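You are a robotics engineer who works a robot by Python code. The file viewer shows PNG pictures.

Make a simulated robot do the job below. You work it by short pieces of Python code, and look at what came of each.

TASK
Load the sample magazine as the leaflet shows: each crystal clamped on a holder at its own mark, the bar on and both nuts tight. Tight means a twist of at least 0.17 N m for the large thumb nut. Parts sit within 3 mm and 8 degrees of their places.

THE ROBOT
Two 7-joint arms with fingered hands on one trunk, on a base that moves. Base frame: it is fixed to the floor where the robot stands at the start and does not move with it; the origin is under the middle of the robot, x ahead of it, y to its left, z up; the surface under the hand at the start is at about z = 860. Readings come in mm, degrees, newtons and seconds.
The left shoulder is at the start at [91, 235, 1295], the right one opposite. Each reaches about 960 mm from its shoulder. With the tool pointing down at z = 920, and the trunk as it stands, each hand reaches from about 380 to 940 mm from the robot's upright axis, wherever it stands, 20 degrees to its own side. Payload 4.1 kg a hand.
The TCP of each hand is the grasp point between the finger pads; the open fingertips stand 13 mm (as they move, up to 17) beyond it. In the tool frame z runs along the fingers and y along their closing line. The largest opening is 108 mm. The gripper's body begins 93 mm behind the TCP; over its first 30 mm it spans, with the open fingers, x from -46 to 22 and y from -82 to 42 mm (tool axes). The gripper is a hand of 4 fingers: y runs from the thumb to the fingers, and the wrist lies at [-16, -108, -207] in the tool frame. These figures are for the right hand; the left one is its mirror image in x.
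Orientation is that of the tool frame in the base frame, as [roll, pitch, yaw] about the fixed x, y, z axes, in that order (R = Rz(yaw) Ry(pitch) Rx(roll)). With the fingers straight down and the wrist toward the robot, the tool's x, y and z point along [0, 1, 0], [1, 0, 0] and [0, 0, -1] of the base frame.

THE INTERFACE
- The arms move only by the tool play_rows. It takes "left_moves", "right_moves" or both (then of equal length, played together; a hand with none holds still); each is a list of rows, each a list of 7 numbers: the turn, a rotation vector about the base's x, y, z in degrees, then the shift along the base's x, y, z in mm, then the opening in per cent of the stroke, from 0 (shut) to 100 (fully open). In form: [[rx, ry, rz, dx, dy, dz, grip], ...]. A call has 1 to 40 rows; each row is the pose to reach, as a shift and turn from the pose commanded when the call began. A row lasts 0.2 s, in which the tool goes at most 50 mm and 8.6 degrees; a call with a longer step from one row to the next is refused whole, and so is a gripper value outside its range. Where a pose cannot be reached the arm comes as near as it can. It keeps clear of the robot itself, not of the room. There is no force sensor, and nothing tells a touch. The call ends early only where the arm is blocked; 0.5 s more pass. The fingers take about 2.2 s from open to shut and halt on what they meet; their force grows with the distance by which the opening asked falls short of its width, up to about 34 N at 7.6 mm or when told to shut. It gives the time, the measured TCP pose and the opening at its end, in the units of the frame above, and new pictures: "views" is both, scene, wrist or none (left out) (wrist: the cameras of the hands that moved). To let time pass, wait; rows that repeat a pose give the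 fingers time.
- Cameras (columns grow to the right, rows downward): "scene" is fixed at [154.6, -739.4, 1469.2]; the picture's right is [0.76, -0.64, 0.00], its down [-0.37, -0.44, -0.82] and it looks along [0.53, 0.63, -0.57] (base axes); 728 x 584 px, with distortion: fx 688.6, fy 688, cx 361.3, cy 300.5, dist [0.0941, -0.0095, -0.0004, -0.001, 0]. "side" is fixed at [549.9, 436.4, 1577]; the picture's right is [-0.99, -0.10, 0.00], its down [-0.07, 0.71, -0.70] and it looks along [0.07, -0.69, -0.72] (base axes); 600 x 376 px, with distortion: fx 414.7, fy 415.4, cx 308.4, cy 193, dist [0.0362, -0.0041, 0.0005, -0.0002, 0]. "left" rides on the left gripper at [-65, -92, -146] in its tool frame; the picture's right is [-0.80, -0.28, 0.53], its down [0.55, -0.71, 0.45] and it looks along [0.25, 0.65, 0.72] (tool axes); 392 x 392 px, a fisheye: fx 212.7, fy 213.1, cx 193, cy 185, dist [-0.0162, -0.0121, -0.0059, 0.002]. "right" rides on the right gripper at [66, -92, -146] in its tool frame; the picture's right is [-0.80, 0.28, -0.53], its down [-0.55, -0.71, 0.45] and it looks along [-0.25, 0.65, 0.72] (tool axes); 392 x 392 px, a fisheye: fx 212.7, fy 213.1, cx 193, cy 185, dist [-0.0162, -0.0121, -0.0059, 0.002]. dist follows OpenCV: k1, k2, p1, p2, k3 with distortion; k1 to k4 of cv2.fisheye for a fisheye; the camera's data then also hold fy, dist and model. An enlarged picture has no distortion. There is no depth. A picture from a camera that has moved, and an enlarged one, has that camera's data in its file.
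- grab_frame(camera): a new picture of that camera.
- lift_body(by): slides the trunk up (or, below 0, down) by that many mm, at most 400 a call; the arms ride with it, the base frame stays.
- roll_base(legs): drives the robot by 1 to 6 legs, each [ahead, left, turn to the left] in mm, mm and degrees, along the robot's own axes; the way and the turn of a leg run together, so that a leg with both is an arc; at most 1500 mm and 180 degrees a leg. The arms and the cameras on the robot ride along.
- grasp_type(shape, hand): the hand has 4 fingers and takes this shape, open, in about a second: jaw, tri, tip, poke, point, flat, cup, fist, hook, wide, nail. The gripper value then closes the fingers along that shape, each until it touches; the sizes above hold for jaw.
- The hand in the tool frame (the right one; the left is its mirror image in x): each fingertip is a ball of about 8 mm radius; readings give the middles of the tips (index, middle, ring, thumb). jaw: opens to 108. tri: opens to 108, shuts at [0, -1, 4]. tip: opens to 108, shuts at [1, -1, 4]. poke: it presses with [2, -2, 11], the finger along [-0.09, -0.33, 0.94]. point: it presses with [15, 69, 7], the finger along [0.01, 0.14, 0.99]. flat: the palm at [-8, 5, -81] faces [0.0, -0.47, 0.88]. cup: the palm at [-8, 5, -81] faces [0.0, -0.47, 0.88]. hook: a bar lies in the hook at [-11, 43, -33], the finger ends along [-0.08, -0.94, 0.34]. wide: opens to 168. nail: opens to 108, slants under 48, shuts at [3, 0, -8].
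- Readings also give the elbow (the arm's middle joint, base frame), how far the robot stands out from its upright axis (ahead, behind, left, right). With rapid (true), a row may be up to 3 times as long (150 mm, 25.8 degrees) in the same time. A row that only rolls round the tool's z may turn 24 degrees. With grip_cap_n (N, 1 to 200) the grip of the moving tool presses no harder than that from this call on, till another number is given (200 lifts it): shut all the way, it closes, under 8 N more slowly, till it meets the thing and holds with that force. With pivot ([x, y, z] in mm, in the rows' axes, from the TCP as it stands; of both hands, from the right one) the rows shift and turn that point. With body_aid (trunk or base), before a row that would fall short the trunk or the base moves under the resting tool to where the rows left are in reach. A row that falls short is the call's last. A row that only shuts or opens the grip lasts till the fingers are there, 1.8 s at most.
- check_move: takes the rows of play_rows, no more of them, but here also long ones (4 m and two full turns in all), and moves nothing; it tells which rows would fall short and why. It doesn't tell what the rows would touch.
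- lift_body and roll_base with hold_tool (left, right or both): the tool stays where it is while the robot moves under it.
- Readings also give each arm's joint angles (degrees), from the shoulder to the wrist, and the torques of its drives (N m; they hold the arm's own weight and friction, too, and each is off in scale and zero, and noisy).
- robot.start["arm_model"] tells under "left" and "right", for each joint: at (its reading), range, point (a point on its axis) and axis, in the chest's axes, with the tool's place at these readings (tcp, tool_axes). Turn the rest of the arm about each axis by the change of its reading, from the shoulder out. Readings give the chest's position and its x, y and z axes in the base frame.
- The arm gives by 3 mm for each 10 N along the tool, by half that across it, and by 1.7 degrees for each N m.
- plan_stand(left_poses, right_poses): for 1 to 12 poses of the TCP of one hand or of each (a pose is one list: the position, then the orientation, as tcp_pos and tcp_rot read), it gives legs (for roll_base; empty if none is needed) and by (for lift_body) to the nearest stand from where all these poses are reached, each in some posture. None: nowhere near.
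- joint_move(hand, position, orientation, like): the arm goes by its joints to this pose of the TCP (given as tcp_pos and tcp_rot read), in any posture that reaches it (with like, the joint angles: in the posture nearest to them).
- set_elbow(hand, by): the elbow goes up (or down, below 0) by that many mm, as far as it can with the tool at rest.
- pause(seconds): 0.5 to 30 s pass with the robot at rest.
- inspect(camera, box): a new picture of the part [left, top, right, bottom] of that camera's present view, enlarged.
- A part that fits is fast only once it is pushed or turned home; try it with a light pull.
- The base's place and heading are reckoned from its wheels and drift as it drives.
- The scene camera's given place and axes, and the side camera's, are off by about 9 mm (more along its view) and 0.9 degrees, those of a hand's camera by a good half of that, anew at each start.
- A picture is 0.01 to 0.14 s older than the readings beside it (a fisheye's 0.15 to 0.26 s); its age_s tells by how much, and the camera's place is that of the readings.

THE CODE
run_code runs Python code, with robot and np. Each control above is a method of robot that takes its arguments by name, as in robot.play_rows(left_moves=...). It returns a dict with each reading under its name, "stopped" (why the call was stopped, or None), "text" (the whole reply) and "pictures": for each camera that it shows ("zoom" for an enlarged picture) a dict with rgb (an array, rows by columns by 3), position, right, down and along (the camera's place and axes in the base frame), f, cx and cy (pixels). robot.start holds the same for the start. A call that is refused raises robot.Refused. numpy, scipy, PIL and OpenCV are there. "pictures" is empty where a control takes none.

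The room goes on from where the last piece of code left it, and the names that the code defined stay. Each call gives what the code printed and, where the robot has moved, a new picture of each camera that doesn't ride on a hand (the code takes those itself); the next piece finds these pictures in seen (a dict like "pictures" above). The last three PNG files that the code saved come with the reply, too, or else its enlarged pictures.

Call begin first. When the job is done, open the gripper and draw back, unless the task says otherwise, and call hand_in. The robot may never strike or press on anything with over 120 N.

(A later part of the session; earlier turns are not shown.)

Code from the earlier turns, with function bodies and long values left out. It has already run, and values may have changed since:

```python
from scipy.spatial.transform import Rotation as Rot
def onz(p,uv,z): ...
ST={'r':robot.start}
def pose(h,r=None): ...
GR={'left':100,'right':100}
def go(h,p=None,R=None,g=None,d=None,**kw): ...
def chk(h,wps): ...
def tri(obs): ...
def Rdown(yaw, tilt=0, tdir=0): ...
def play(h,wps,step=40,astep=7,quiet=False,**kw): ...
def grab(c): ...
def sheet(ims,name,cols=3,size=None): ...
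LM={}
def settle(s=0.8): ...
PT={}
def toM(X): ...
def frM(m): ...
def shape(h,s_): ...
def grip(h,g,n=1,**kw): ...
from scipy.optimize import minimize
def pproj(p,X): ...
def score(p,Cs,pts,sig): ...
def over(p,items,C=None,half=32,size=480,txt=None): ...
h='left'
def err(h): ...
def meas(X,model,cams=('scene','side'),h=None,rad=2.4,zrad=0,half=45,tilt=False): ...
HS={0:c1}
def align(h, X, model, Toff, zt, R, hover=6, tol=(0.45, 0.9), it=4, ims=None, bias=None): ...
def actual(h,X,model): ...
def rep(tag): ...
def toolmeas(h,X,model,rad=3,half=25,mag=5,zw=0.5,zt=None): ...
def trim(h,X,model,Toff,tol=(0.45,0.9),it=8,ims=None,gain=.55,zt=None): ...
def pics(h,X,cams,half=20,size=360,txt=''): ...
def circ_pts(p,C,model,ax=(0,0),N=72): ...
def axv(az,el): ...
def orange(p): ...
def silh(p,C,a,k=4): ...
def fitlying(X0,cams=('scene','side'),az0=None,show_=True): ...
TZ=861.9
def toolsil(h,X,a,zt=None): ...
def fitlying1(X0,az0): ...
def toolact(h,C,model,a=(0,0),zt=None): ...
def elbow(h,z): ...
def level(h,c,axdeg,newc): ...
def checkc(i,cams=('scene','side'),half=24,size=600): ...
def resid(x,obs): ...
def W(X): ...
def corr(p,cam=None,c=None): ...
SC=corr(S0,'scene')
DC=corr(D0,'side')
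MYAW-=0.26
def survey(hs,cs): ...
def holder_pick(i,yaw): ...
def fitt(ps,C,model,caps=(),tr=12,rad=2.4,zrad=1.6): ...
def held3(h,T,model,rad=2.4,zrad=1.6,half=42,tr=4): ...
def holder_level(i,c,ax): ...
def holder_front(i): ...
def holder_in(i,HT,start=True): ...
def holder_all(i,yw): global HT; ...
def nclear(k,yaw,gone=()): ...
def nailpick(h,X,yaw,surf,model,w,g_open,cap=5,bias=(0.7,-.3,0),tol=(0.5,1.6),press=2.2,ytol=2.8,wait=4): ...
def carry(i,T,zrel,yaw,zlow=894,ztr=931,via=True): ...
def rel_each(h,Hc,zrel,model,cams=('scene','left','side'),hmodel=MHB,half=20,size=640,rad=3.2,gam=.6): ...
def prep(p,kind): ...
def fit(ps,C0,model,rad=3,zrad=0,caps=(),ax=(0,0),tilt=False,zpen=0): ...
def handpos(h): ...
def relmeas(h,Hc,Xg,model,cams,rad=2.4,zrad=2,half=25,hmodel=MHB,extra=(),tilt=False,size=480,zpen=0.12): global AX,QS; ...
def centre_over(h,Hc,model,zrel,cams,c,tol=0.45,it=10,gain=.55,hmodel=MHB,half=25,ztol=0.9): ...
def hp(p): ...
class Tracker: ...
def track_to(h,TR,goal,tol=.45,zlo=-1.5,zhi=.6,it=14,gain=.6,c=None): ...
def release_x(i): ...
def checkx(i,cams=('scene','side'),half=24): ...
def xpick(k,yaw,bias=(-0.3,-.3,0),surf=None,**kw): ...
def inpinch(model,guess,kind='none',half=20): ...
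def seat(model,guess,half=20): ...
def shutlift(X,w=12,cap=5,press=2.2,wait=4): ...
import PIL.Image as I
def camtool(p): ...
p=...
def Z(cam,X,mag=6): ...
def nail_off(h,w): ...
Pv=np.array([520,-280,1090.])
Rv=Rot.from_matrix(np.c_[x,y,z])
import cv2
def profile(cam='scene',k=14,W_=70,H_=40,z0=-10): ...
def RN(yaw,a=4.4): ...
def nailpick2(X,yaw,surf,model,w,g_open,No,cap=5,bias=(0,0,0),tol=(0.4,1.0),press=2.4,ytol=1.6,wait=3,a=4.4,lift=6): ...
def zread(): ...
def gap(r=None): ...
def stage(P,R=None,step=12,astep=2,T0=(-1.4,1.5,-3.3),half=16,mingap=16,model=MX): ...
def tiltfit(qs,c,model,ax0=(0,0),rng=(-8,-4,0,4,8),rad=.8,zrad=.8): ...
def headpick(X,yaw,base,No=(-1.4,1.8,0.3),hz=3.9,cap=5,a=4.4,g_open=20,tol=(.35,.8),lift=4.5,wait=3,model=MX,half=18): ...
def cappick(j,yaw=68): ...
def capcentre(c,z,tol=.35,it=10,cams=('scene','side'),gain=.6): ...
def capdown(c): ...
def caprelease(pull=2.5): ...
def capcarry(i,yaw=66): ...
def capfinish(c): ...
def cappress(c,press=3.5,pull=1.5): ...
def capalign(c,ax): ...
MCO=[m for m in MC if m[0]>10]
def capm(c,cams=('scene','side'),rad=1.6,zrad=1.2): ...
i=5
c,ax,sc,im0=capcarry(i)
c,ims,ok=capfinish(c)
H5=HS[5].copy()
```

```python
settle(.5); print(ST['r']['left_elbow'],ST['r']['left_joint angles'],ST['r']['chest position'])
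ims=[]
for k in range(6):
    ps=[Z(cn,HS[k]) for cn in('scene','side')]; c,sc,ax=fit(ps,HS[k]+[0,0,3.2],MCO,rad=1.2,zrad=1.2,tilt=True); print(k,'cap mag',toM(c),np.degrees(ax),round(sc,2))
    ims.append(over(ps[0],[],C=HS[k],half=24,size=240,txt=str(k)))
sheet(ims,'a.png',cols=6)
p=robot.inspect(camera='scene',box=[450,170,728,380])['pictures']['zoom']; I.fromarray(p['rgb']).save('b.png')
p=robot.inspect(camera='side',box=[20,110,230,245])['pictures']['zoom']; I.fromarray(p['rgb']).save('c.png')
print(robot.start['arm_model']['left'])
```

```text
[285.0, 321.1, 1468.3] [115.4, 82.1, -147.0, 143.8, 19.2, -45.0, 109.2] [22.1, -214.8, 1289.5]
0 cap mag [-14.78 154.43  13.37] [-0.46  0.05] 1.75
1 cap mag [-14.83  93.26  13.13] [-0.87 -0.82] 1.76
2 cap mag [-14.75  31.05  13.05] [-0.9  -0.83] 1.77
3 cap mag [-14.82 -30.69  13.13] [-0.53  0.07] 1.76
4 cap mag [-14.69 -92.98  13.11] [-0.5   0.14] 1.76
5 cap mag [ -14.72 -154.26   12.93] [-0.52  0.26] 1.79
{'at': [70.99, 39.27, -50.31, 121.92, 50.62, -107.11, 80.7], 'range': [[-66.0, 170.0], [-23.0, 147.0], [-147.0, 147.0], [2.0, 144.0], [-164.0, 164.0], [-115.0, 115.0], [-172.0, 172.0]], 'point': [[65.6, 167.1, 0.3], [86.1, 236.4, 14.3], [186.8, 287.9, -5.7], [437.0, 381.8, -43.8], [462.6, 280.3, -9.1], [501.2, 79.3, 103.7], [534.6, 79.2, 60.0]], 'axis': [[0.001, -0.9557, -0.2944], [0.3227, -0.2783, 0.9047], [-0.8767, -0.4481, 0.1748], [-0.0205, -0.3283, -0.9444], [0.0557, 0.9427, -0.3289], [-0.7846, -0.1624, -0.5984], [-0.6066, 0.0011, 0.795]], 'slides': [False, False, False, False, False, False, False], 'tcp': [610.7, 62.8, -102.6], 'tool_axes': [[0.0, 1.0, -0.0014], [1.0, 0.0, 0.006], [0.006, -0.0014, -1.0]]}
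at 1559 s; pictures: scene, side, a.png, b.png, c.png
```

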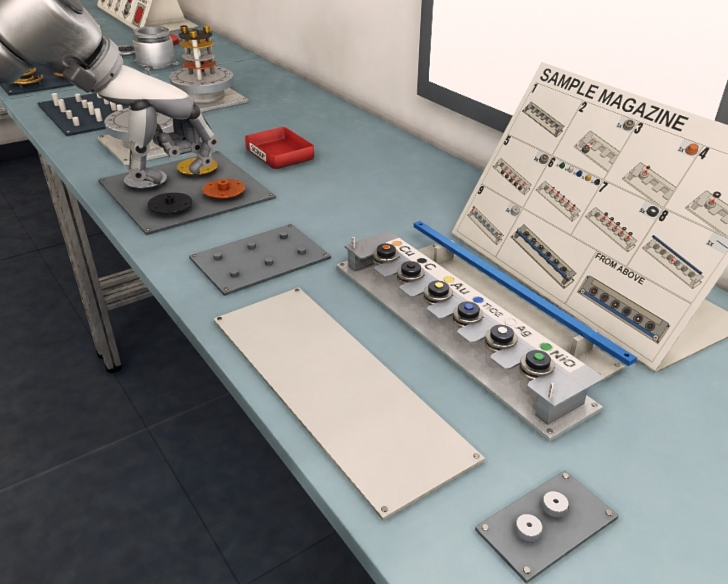

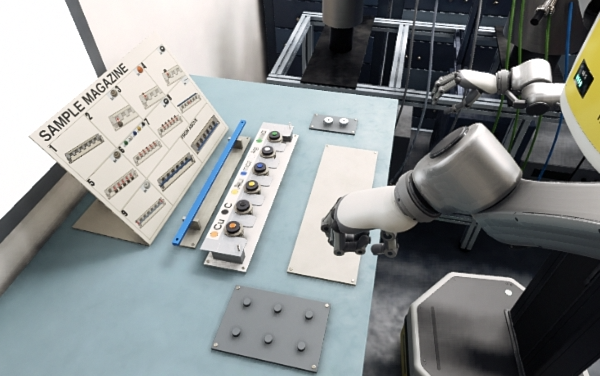

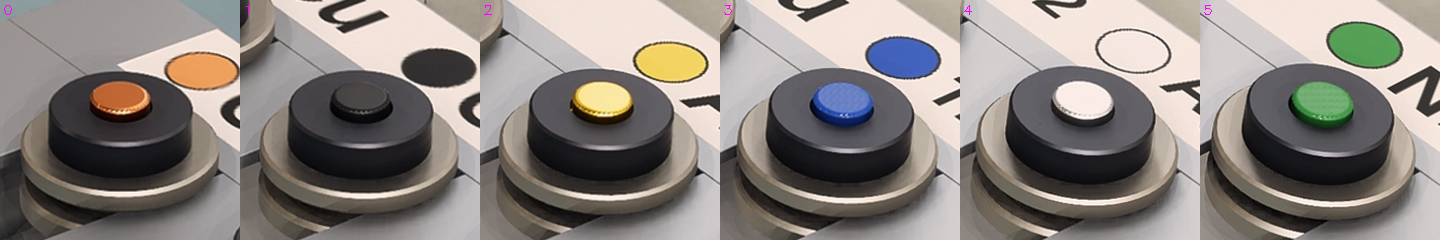

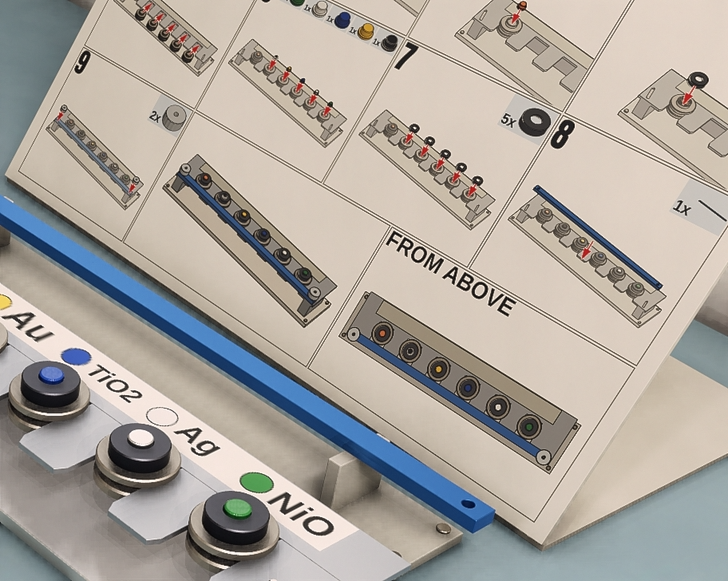

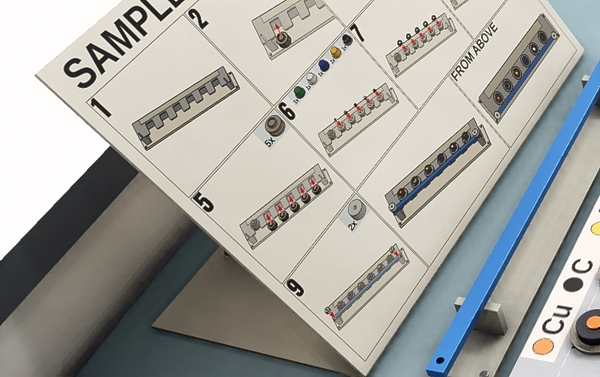

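```python
go(h,[540,80,1040],Rdown(80),quiet=True); elbow(h,1250); print(ST['r']['left_joint angles'])
go(h,[500,230,1080],Rdown(88),quiet=True); elbow(h,1220); settle(.5)
print({k:(v,toM(v)) for k,v in LM.items() if k.startswith('bar') or k.startswith('nut')}); print({k:(v,toM(v)) for k,v in PT.items() if k.startswith('tip')})
ims=[]
for X in (LM['barL'],LM['barR'],PT['tipL']-[0,0,8],PT['tipR']-[0,0,8]):
    for cn in('scene','side'): ims.append(over(Z(cn,X),[],C=X,half=20,size=360,txt=cn))
sheet(ims,'a.png',cols=4)
ims=[]
for X in (LM['nutA'],LM['nutB']):
    for cn in('scene','side'): ims.append(over(Z(cn,X),[],C=X-[0,0,6],half=22,size=600,txt=cn))
sheet(ims,'b.png',cols=2)
```

```text
elbow [225.7, 383.6, 1241.8] [30.6, 79.9, -43.9, 141.2, 41.7, -67.4, 64.5] None
[30.6, 79.9, -43.9, 141.2, 41.7, -67.4, 64.5]
elbow [95.5, 388.6, 1405.3] [105.2, 114.6, -130.5, 139.4, 45.4, -39.2, 63.2] None
{'nutA': (array([ 563.85, -517.26,  881.13]), array([-172.79, -298.77,  -24.07])), 'nutB': (array([ 606.66, -517.25,  881.24]), array([-130.25, -293.91,  -23.96])), 'barR': (array([ 835.21, -450.16,  905.24]), array([  89.23, -201.35,    0.04])), 'barL': (array([881.16, -49.85, 905.44]), array([ 89.52, 201.58,   0.24]))}
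{'tipR': (array([ 703.41, -435.13,  925.23]), array([ -43.43, -201.35,   20.03])), 'tipL': (array([749.06, -34.93, 924.94]), array([-43.43, 201.44,  19.74]))}
at 1568 s; pictures: scene, side, a.png, b.png
```

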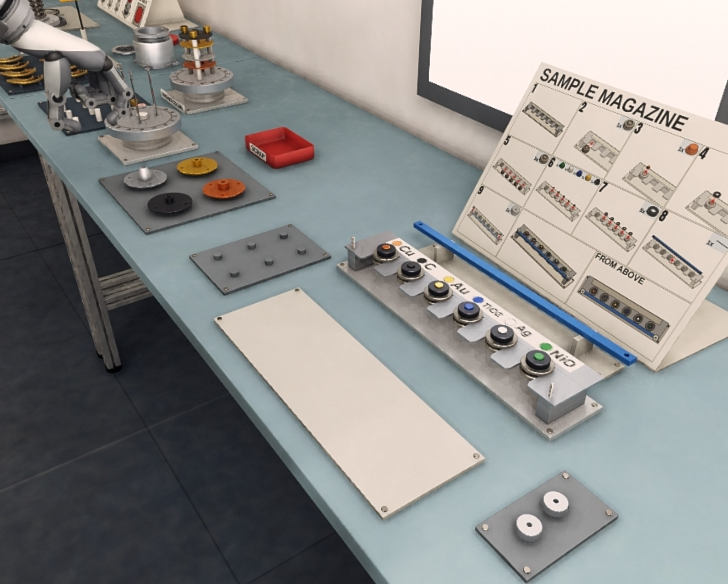

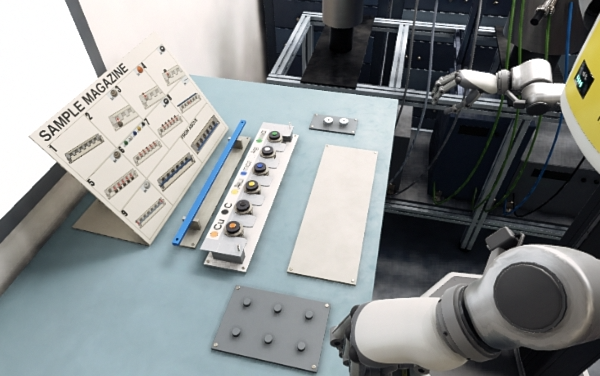

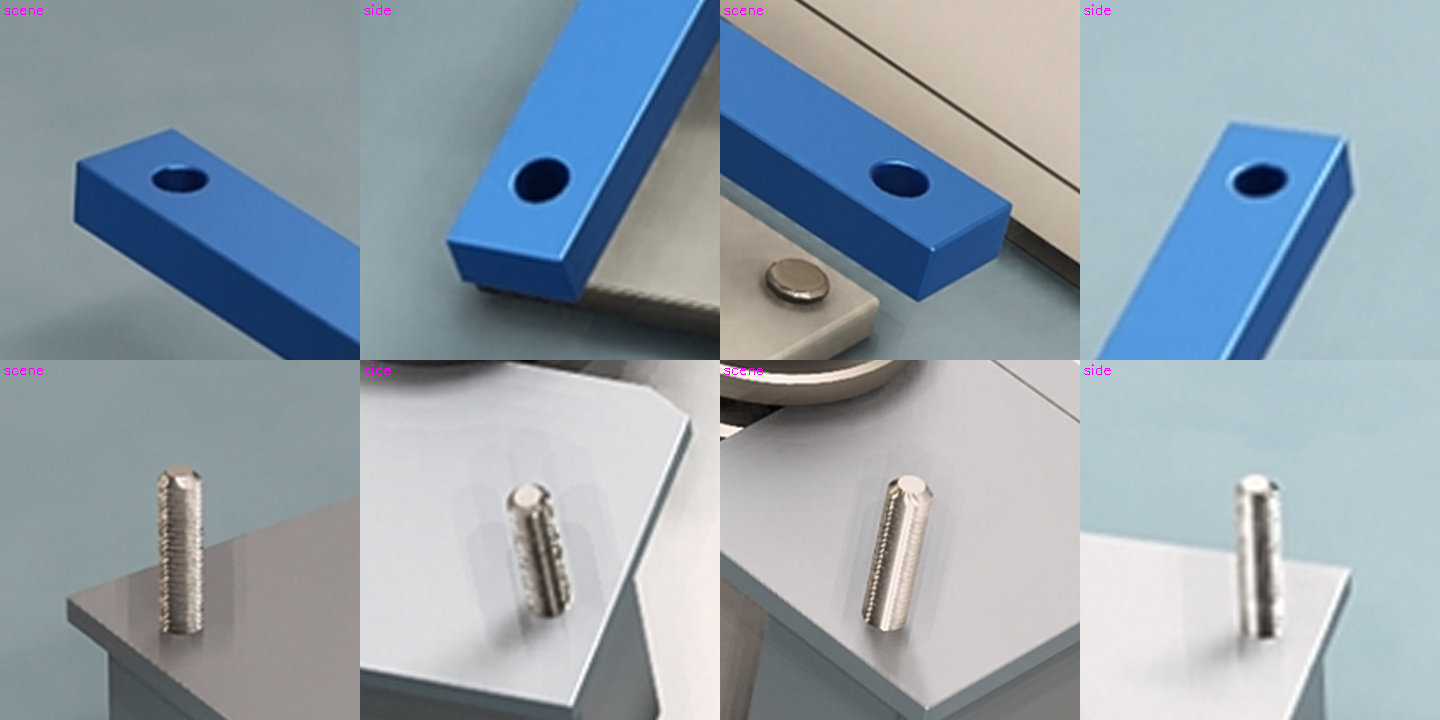

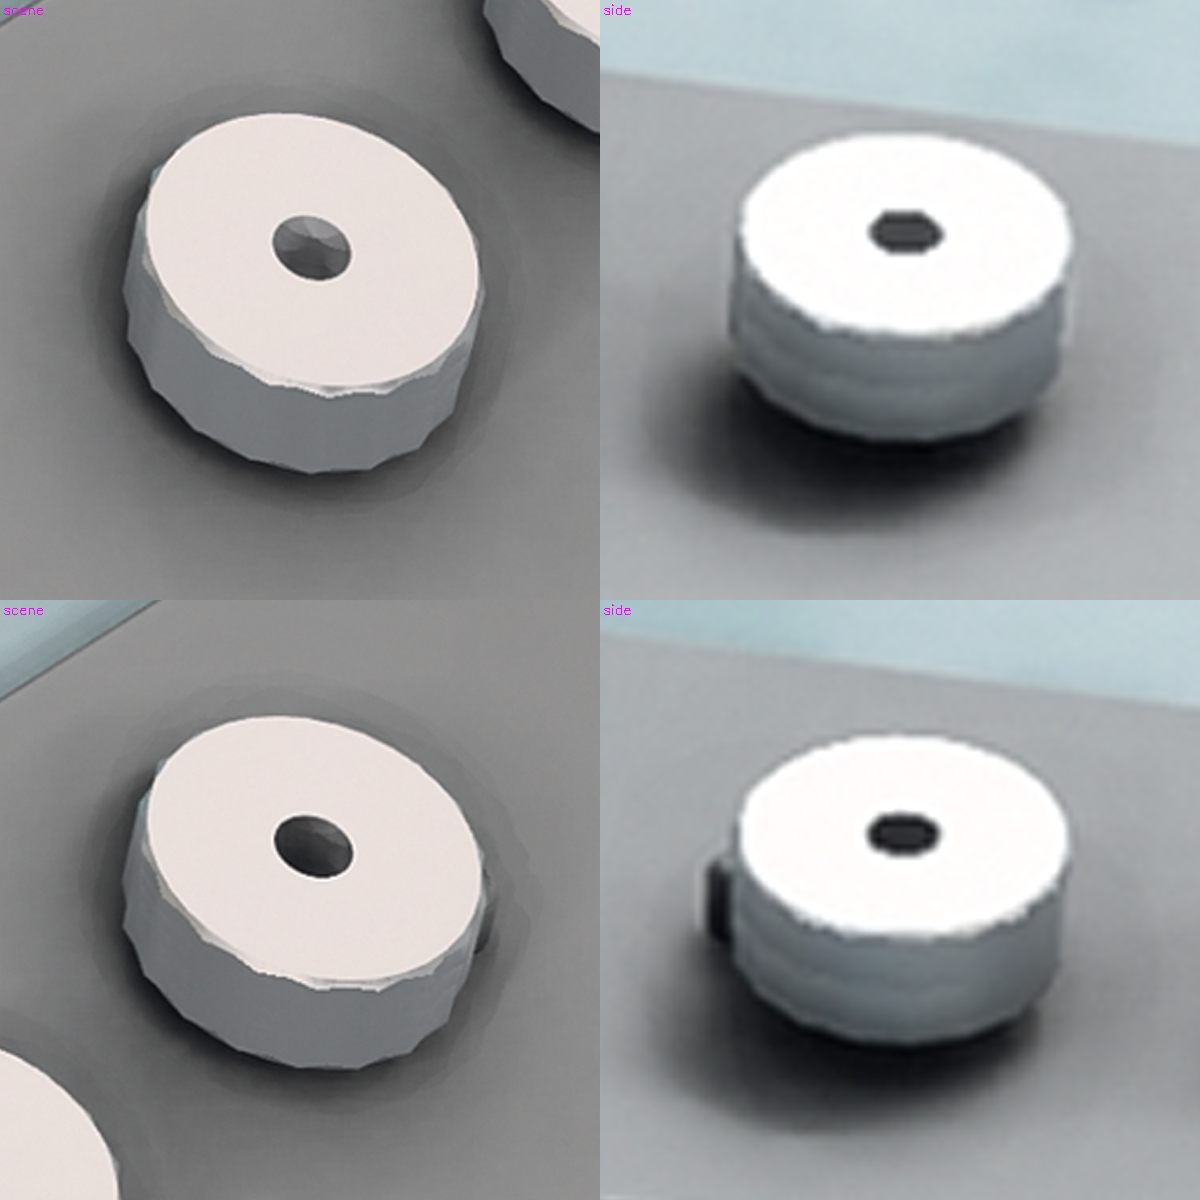

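```python
go(h,[640,120,1060],Rdown(80),quiet=True); elbow(h,1200); settle(.5); print(ST['r']['left_joint angles'],ST['r']['left_elbow'])
# leaflet's lower edge and lean
print(toM(onz(SC,(657,371),TZ+1)[0]), toM(onz(SC,(452,238),TZ+1)[0]), toM(onz(DC,(148,245),TZ+1)[0]))
print('top left corner',toM(tri([(SC,(541,63)),(DC,(32,136))])[0] if isinstance(tri([(SC,(541,63)),(DC,(32,136))]),tuple) else tri([(SC,(541,63)),(DC,(32,136))])))
Bm=(LM['barL']+LM['barR'])/2
for t in (0,5,10):
    R=RN(90+MYAW,t); print(t,chk(h,[(Bm+[0,0,60],R,30),(Bm+[0,0,-2],R,30),(Bm+[0,0,45],R,30),(frM([-43.4,0,45]),R,30),(frM([-43.4,0,8]),R,30)]))
```

```text
elbow [266.3, 356.9, 1197.9] [33.8, 69.2, -32.6, 122.9, 52.2, -71.7, 45.5] None
[34.0, 69.2, -32.9, 122.8, 52.1, -71.8, 45.6] [269.6, 356.6, 1199.1]
[ 143.87 -215.26  -42.3 ] [152.85 192.34 -42.3 ] [166.42 200.76 -42.3 ]
top left corner [305.99 191.94 219.76]
0 every row is in reach
left fingertips at the last pose, as now bent (base frame): [[751.0, -241.0, 920.0], [722.0, -227.0, 964.0], [720.0, -209.0, 973.0], [699.0, -233.0, 922.0]]
5 every row is in reach
left fingertips at the last pose, as now bent (base frame): [[750.0, -241.0, 922.0], [717.0, -227.0, 964.0], [715.0, -208.0, 972.0], [698.0, -233.0, 920.0]]
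10 every row is in reach
left fingertips at the last pose, as now bent (base frame): [[749.0, -240.0, 925.0], [713.0, -226.0, 963.0], [710.0, -208.0, 971.0], [698.0, -233.0, 917.0]]
at 1573 s; pictures: scene, side
```

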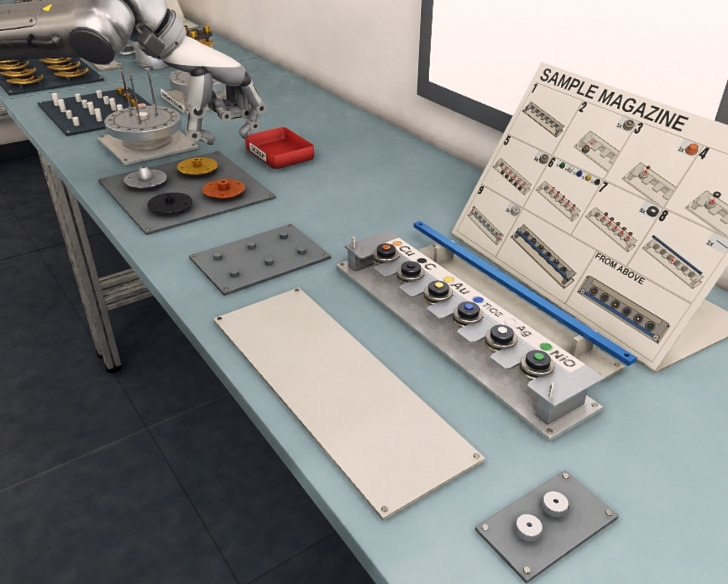

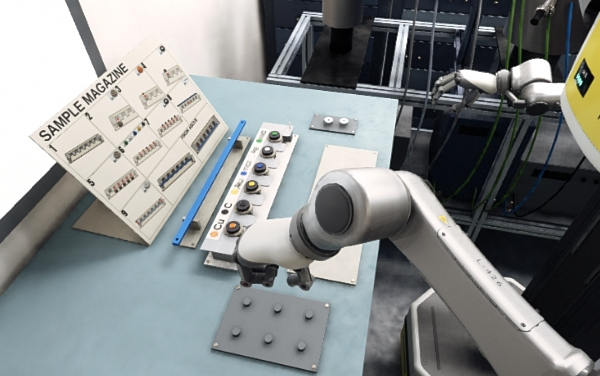

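```python
play(h,[(np.array([580,-100,1080.]),Rdown(60),GR[h]),(Pv,Rv,GR[h])],quiet=True)
shape(h,'tri'); print(GR)
o=[]
for g in (26,11):
    grip(h,g,grip_cap_n=20); r=settle(.8); print(r[h+'_opening'],r[h+'_fingertips']); o.append(profile(k=9,W_=110,H_=66,z0=-18))
I.fromarray(np.vstack(o)).save('a.png')
```

```text
{'left': 100, 'right': 30}
28.5 [[-8.6, 21.7, 4.4], [10.2, 22.4, 3.6], [27.0, -8.5, -59.0], [1.1, -22.5, 3.2]]
11.0 [[-9.3, 14.6, 4.2], [9.1, 14.0, 3.6], [26.8, -8.0, -60.0], [0.9, -14.2, 3.8]]
at 1582 s; pictures: scene, side, a.png
```

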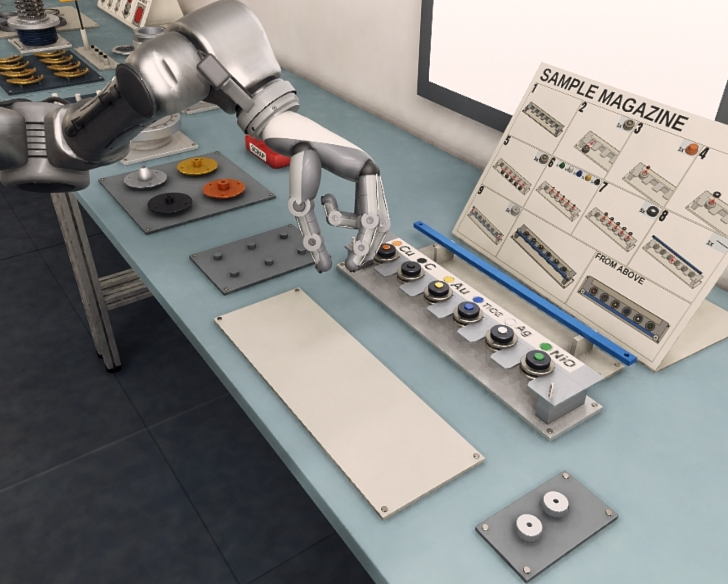

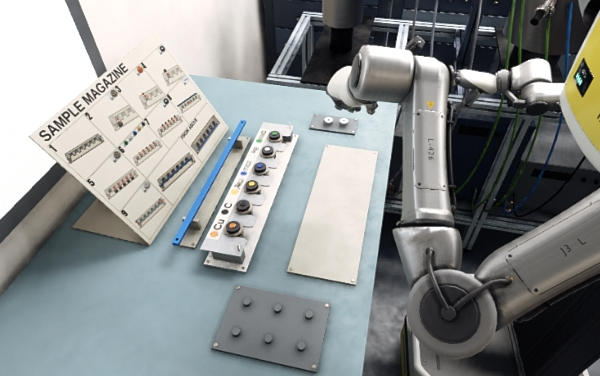

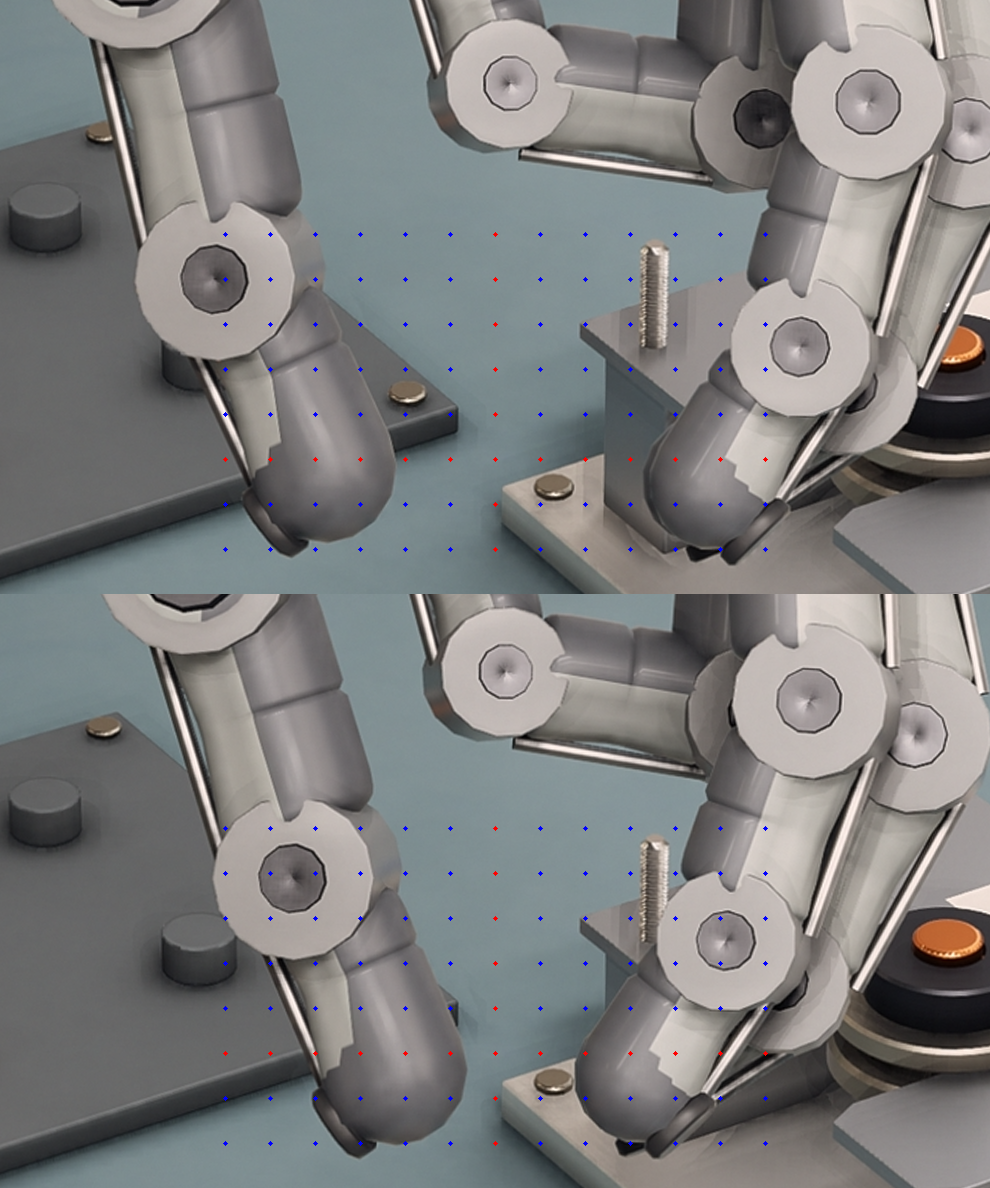

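```python
BD=dict(w=13.,t=7.8,e=10.)
def barpts(p,C,Rb,s,BD=BD):
    # C hole top centre; Rb columns: u (across), v (along, to the left), z ; s=+1 left end, -1 right end
    w,t,e=BD['w'],BD['t'],BD['e']; cam=Rb.T@(p['position']-C); X=[];T=[];W_=[]
    def seg(a,b,wt,n):
        a=np.array(a,float);b=np.array(b,float); f=np.linspace(.06,.94,n)[:,None]; X.append(a+(b-a)*f); T.append(np.tile((b-a)/np.linalg.norm(b-a),(n,1))); W_.append(np.full(n,wt))
    for su in(-1,1):
        vis=cam[0]*su>w/2
        seg([su*w/2,s*e,0],[su*w/2,-s*18,0],.5 if vis else 1,20)
        if vis: seg([su*w/2,s*e,-t],[su*w/2,-s*18,-t],1,20)
    vis=cam[1]*s>e
    seg([-w/2,s*e,0],[w/2,s*e,0],.8 if vis else 1.5,14)
    if vis: seg([-w/2,s*e,-t],[w/2,s*e,-t],1.5,14)
    for su in (-1,1):
        if (cam[0]*su>w/2)!=vis: seg([su*w/2,s*e,0],[su*w/2,s*e,-t],1,7)
    th=np.linspace(0,2*np.pi,30,endpoint=False); X.append(3.25*np.c_[np.cos(th),np.sin(th),0*th]); T.append(np.c_[-np.sin(th),np.cos(th),0*th]); W_.append(np.full(30,.7))
    return np.concatenate(X)@Rb.T,np.concatenate(T)@Rb.T,np.concatenate(W_)
def blue(p):
    q={k:v for k,v in p.items() if not isinstance(k,tuple)}; im=p['rgb'].astype(np.float32)
    b=np.clip(((im[...,2]-im[...,0])/(im[...,2]+15)-.28)/.14,0,1)[...,None]
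    q['rgb']=(b*im+(1-b)*np.array([200,120,60.])).astype(np.uint8); return q
def barR(L_,R_,roll=0):
    v=(L_-R_)/np.linalg.norm(L_-R_); u=np.cross(v,[0,0,1.]); u/=np.linalg.norm(u); z=np.cross(u,v)
    return np.c_[u,v,z]@Rot.from_rotvec([0,roll,0]).as_matrix()
def fitend(qs,C0,Rb,s,rad=2.,zrad=2.,st=.5):
    pts=[barpts(p,C0,Rb,s) for p in qs]
    g=np.arange(-rad,rad+.01,st); gz=np.arange(-zrad,zrad+.01,st)
    G=np.stack(np.meshgrid(g,g,gz,indexing='ij'),-1).reshape(-1,3)+C0
    C=G[np.argmax(sum(score(p,G,q,1.6) for p,q in zip(qs,pts)))]
    f=lambda x:-sum(score(p,C+x,q,1.)[0] for p,q in zip(qs,pts))
    r=minimize(f,np.zeros(3),method='Nelder-Mead',options=dict(initial_simplex=np.r_[np.zeros((1,3)),np.eye(3)*.25],xatol=.01,fatol=1e-4))
    return C+r.x,-r.fun/len(qs)
def drawbar(p,C,Rb,s,half=20,size=480,stud=None):
    Cc=C-[0,0,4]; im=over(p,[(stud,[(1.5,0,'a',1)])] if stud is not None else [],C=Cc,half=half,size=size,txt=p['cam']); u=pproj(p,Cc); k=size/(2*half*p['f']/((Cc-p['position'])@p['along']))
    for q in (pproj(p,C+barpts(p,C,Rb,s)[0])-u)*k+size/2: cv2.circle(im,(int(q[0]*8),int(q[1]*8)),9,(255,255,0),-1,cv2.LINE_AA,3)
    return im
BL,BR=LM['barL'].copy(),LM['barR'].copy(); Rb=barR(BL,BR)
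PS={s:[Z(cn,C) for cn in('scene','side')] for s,C in((1,BL),(-1,BR))}; QB={s:[blue(p) for p in PS[s]] for s in PS}
def f(x):
    bd=dict(w=x[0],t=x[1],e=x[2]); return -sum(score(p,C+x[3+k*3:6+k*3],barpts(p,C,Rb,s,bd),sg)[0] for k,(s,C) in enumerate(((1,BL),(-1,BR))) for p in QB[s])
x=np.r_[13,7.8,10,np.zeros(6)]
for sg in (3,1.6,1): x=minimize(f,x,method='Powell',options=dict(xtol=.01,ftol=1e-4,direc=np.eye(9)*.3)).x; print(x)
BD.update(w=x[0],t=x[1],e=x[2]); BL=BL+x[3:6]; BR=BR+x[6:9]; print(toM(BL),toM(BR))
sheet([drawbar(p,C,Rb,s,size=360) for s,C in((1,BL),(-1,BR)) for p in PS[s]],'a.png',cols=4)
```

```text
[13.53  7.5   9.85 -0.06  0.1  -0.05  0.06  0.12 -0.11]
[13.63  7.49  9.86 -0.04  0.1  -0.05  0.07  0.12 -0.11]
[13.65  7.49  9.87 -0.06  0.09 -0.04  0.07  0.12 -0.11]
[ 89.45 201.67   0.2 ] [  89.28 -201.22   -0.07]
at 1582 s; pictures: a.png
```

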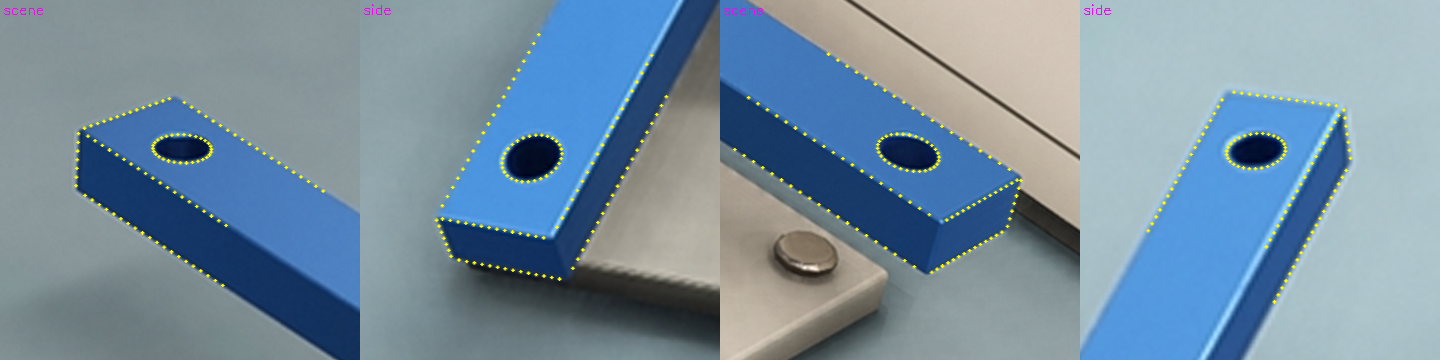

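```python
YB=90+MYAW; RB=Rdown(YB)
grip(h,26)
play(h,[(np.array([640,-230,1040.]),RB,26),(frM([-44,0,45]),RB,26)],step=30,quiet=True); settle(.5)
print(ST['r']['left_elbow'],ST['r']['left_joint angles'])
ims=[over(Z(cn,X),[(X,[(1.5,0,'a',1)])],C=X,half=40,size=360,txt=cn) for X in (PT['tipL'],PT['tipR']) for cn in('scene','side')]
sheet(ims,'a.png',cols=4); I.fromarray(grab(h)['rgb']).resize((784,784)).save('b.png')
```

```text
[443.5, 82.8, 1115.2] [57.6, 22.6, -63.9, 91.3, 26.7, -79.2, 69.7]
at 1586 s; pictures: scene, side, a.png, b.png
```

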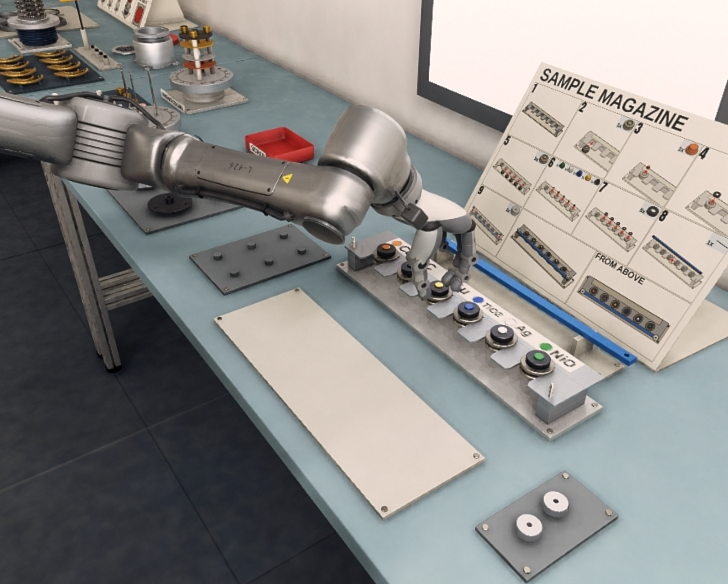

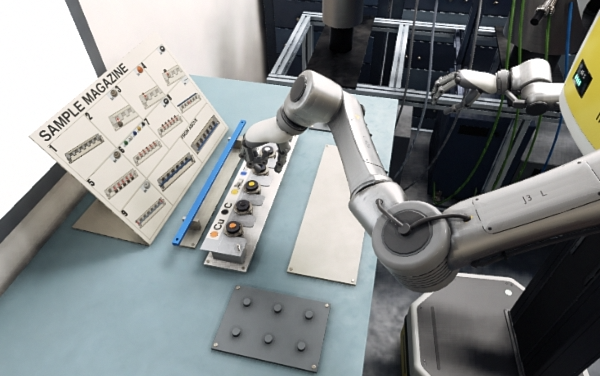

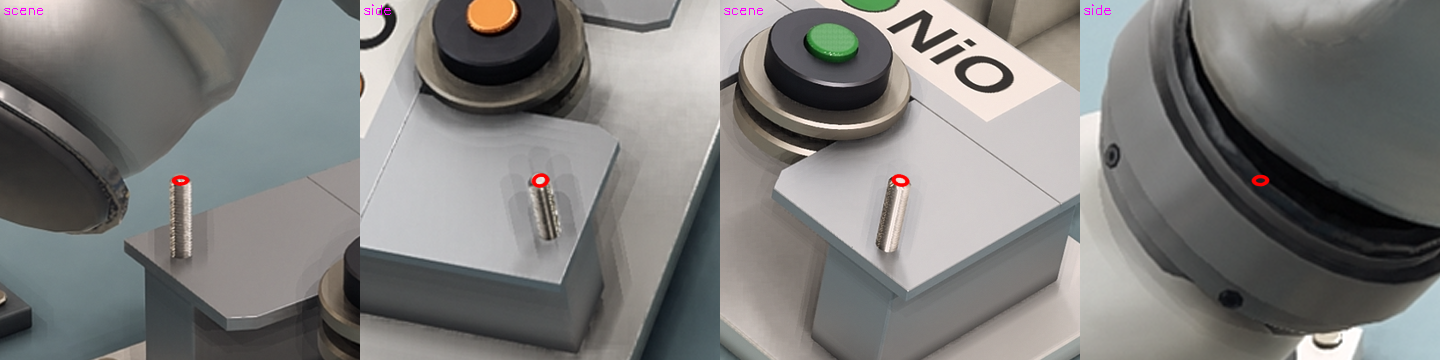

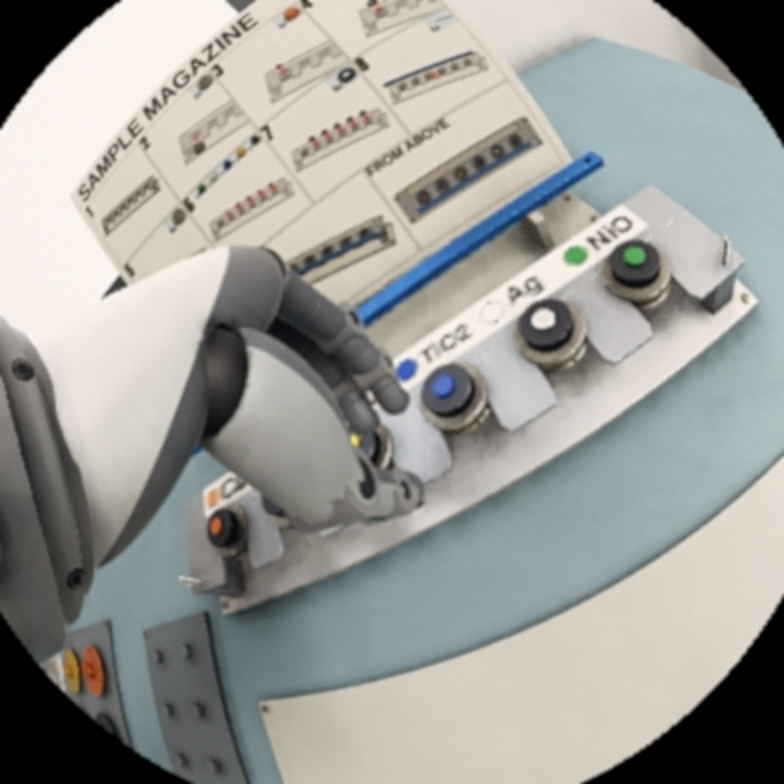

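```python
TB=np.array([.3,1.5,3.2]); Bm=(BL+BR)/2-[0,0,BD['t']/2]
Pb=Bm-RB.apply(TB)
play(h,[(np.r_[Pb[:2],945],RB,26),(Pb+[0,0,16],RB,26)],step=15,quiet=True); settle(.5); print(err(h))
go(h,Pb,step=3,quiet=True); settle(.6); print(err(h),ST['r']['left_joint angles'])
sheet(pics(h,Bm,['scene','side',h],half=32,size=480),'a.png')
```

```text
[-2.17 -0.47 -0.52]
[-1.37 -2.27 -0.32] [68.1, 6.6, -65.0, 42.8, 36.6, -53.7, 53.3]
at 1591 s; pictures: scene, side, a.png
```

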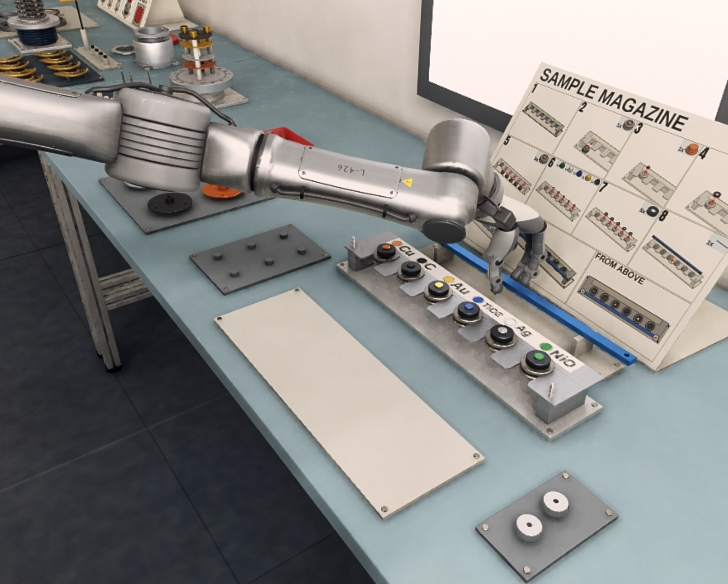

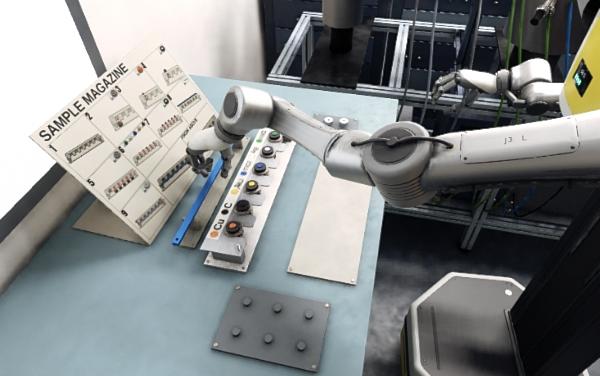

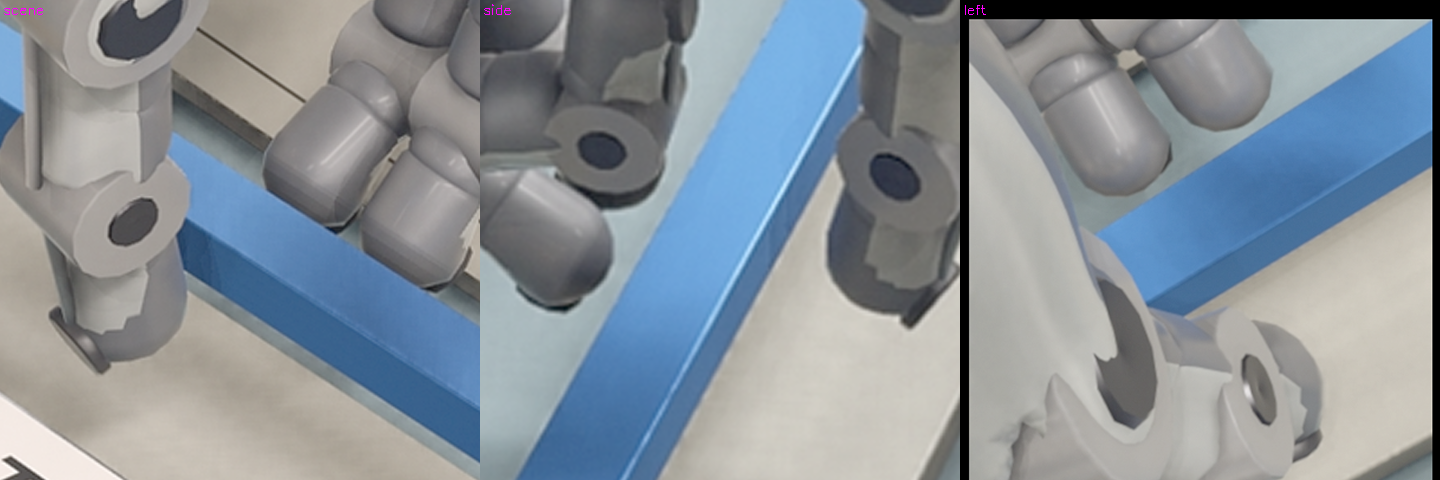

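```python
go(h,d=[1.6,1.6,0],quiet=True); settle(.5); print(err(h))
def tipsover(cn,C,half=32,size=640,rr=(6.8,6.8,7.9)):
    p=Z(cn,C); im=over(p,[],C=C,half=half,size=size,txt=cn); u=pproj(p,C); k=size/(2*half*p['f']/((C-p['position'])@p['along']))
    P,Q=pose(h); T=np.array(ST['r'][h+'_fingertips'])
    for j,r_ in zip((0,1,3),rr):
        X=P+Q.apply(T[j]); q=(pproj(p,X)-u)*k+size/2; rp=r_*p['f']/((X-p['position'])@p['along'])*k
        cv2.circle(im,(int(q[0]*8),int(q[1]*8)),int(rp*8),(255,0,0),1,cv2.LINE_AA,3)
    return im
P,Q=pose(h); print([toM(P+Q.apply(t)) for t in ST['r'][h+'_fingertips']])
sheet([tipsover(cn,Bm) for cn in('scene','side')],'a.png',cols=2)
```

```text
[-0.07 -0.37 -0.22]
[array([111.01,  -7.84,  -4.88]), array([110.48,  10.96,  -5.02]), array([81.06, 28.16, 59.25]), array([67.14,  2.05, -4.9 ])]
at 1593 s; pictures: scene, side, a.png
```

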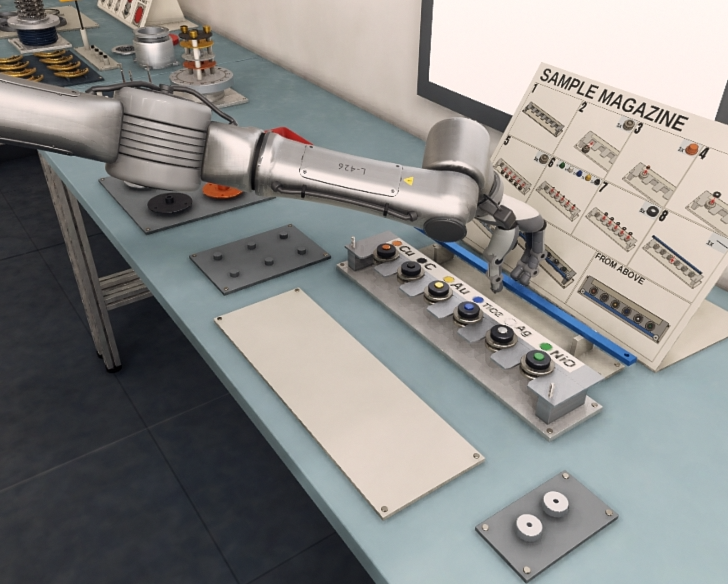

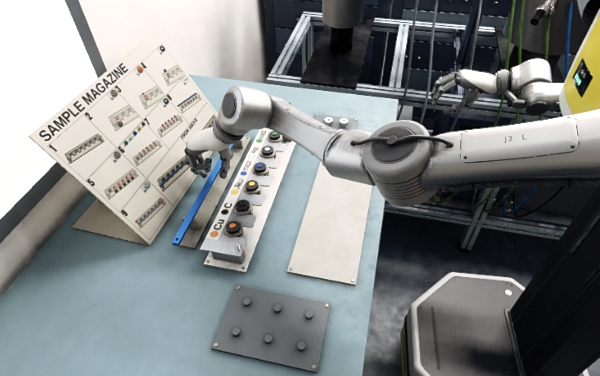

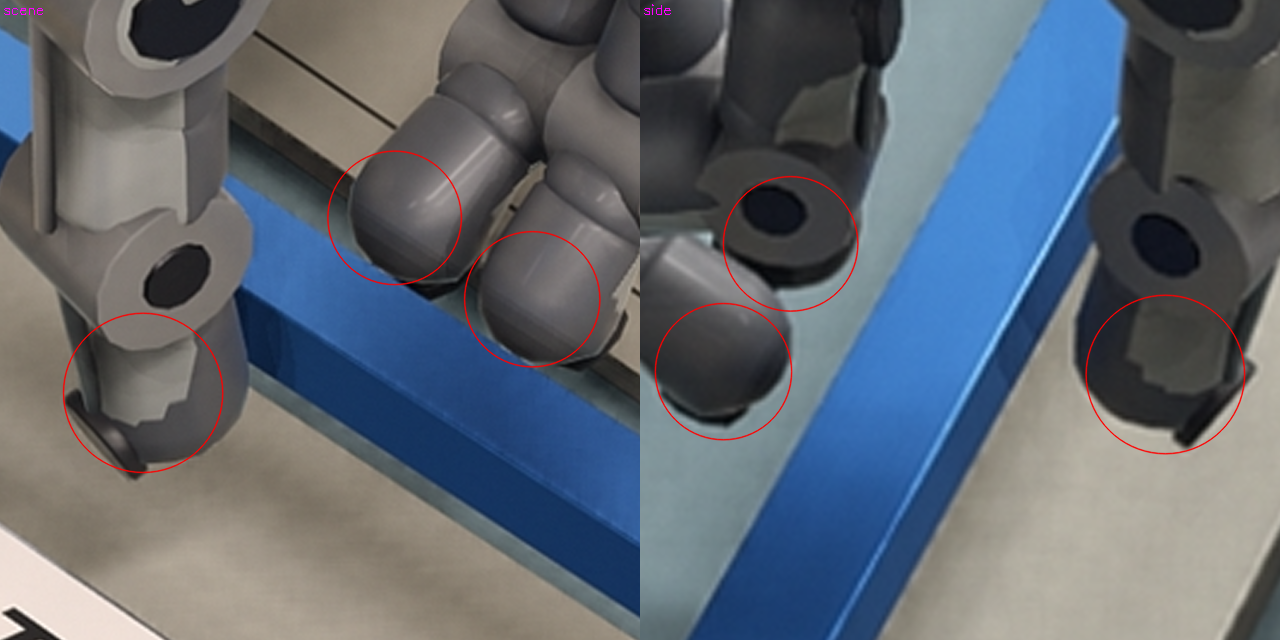

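```python
go(h,d=[-1.2,0.1,0],quiet=True); settle(.5)
r=grip(h,0,grip_cap_n=20); r=settle(.8); print(r[h+'_opening'],r[h+'_fingertips'])
go(h,d=[0,0,5],step=2,quiet=True); r=settle(1.0); print(r[h+'_opening'],r[h+'_fingertips'],err(h))
BL0,BR0=BL.copy(),BR.copy()
def barmeas(L_,R_,camsL=('scene','side'),camsR=('scene','side'),rad=2.5,zrad=2.5,show_=True):
    Rb=barR(L_,R_); out=[]; ims=[]
    for s,C,cams in((1,L_,camsL),(-1,R_,camsR)):
        ps=[Z(cn,C) for cn in cams]; c,sc=fitend([blue(p) for p in ps],C,Rb,s,rad=rad,zrad=zrad); out.append(c); print('  end',s,toM(c),round(sc,2))
        ims+=[drawbar(p,c,Rb,s,size=360) for p in ps]
    return out[0],out[1],ims
L_,R_,ims=barmeas(BL+[0,0,4.5],BR+[0,0,4.5],rad=4,zrad=5); sheet(ims,'a.png',cols=4)
sheet(pics(h,Bm+[0,0,5],['scene','side',h],half=26,size=480),'b.png')
```

```text
9.5 [[-9.1, 13.7, 4.2], [9.7, 12.8, 3.9], [27.3, -5.1, -71.2], [-1.0, -11.2, 3.2]]
9.1 [[-10.6, 12.7, 4.4], [10.0, 12.8, 4.5], [27.3, -5.1, -71.2], [-1.0, -11.2, 3.2]] [-2.07 -0.47 -0.02]
  end 1 [ 90.76 200.19   6.1 ] 1.15
  end -1 [  90.28 -200.54   -0.12] 0.94
at 1598 s; pictures: scene, side, a.png, b.png
```

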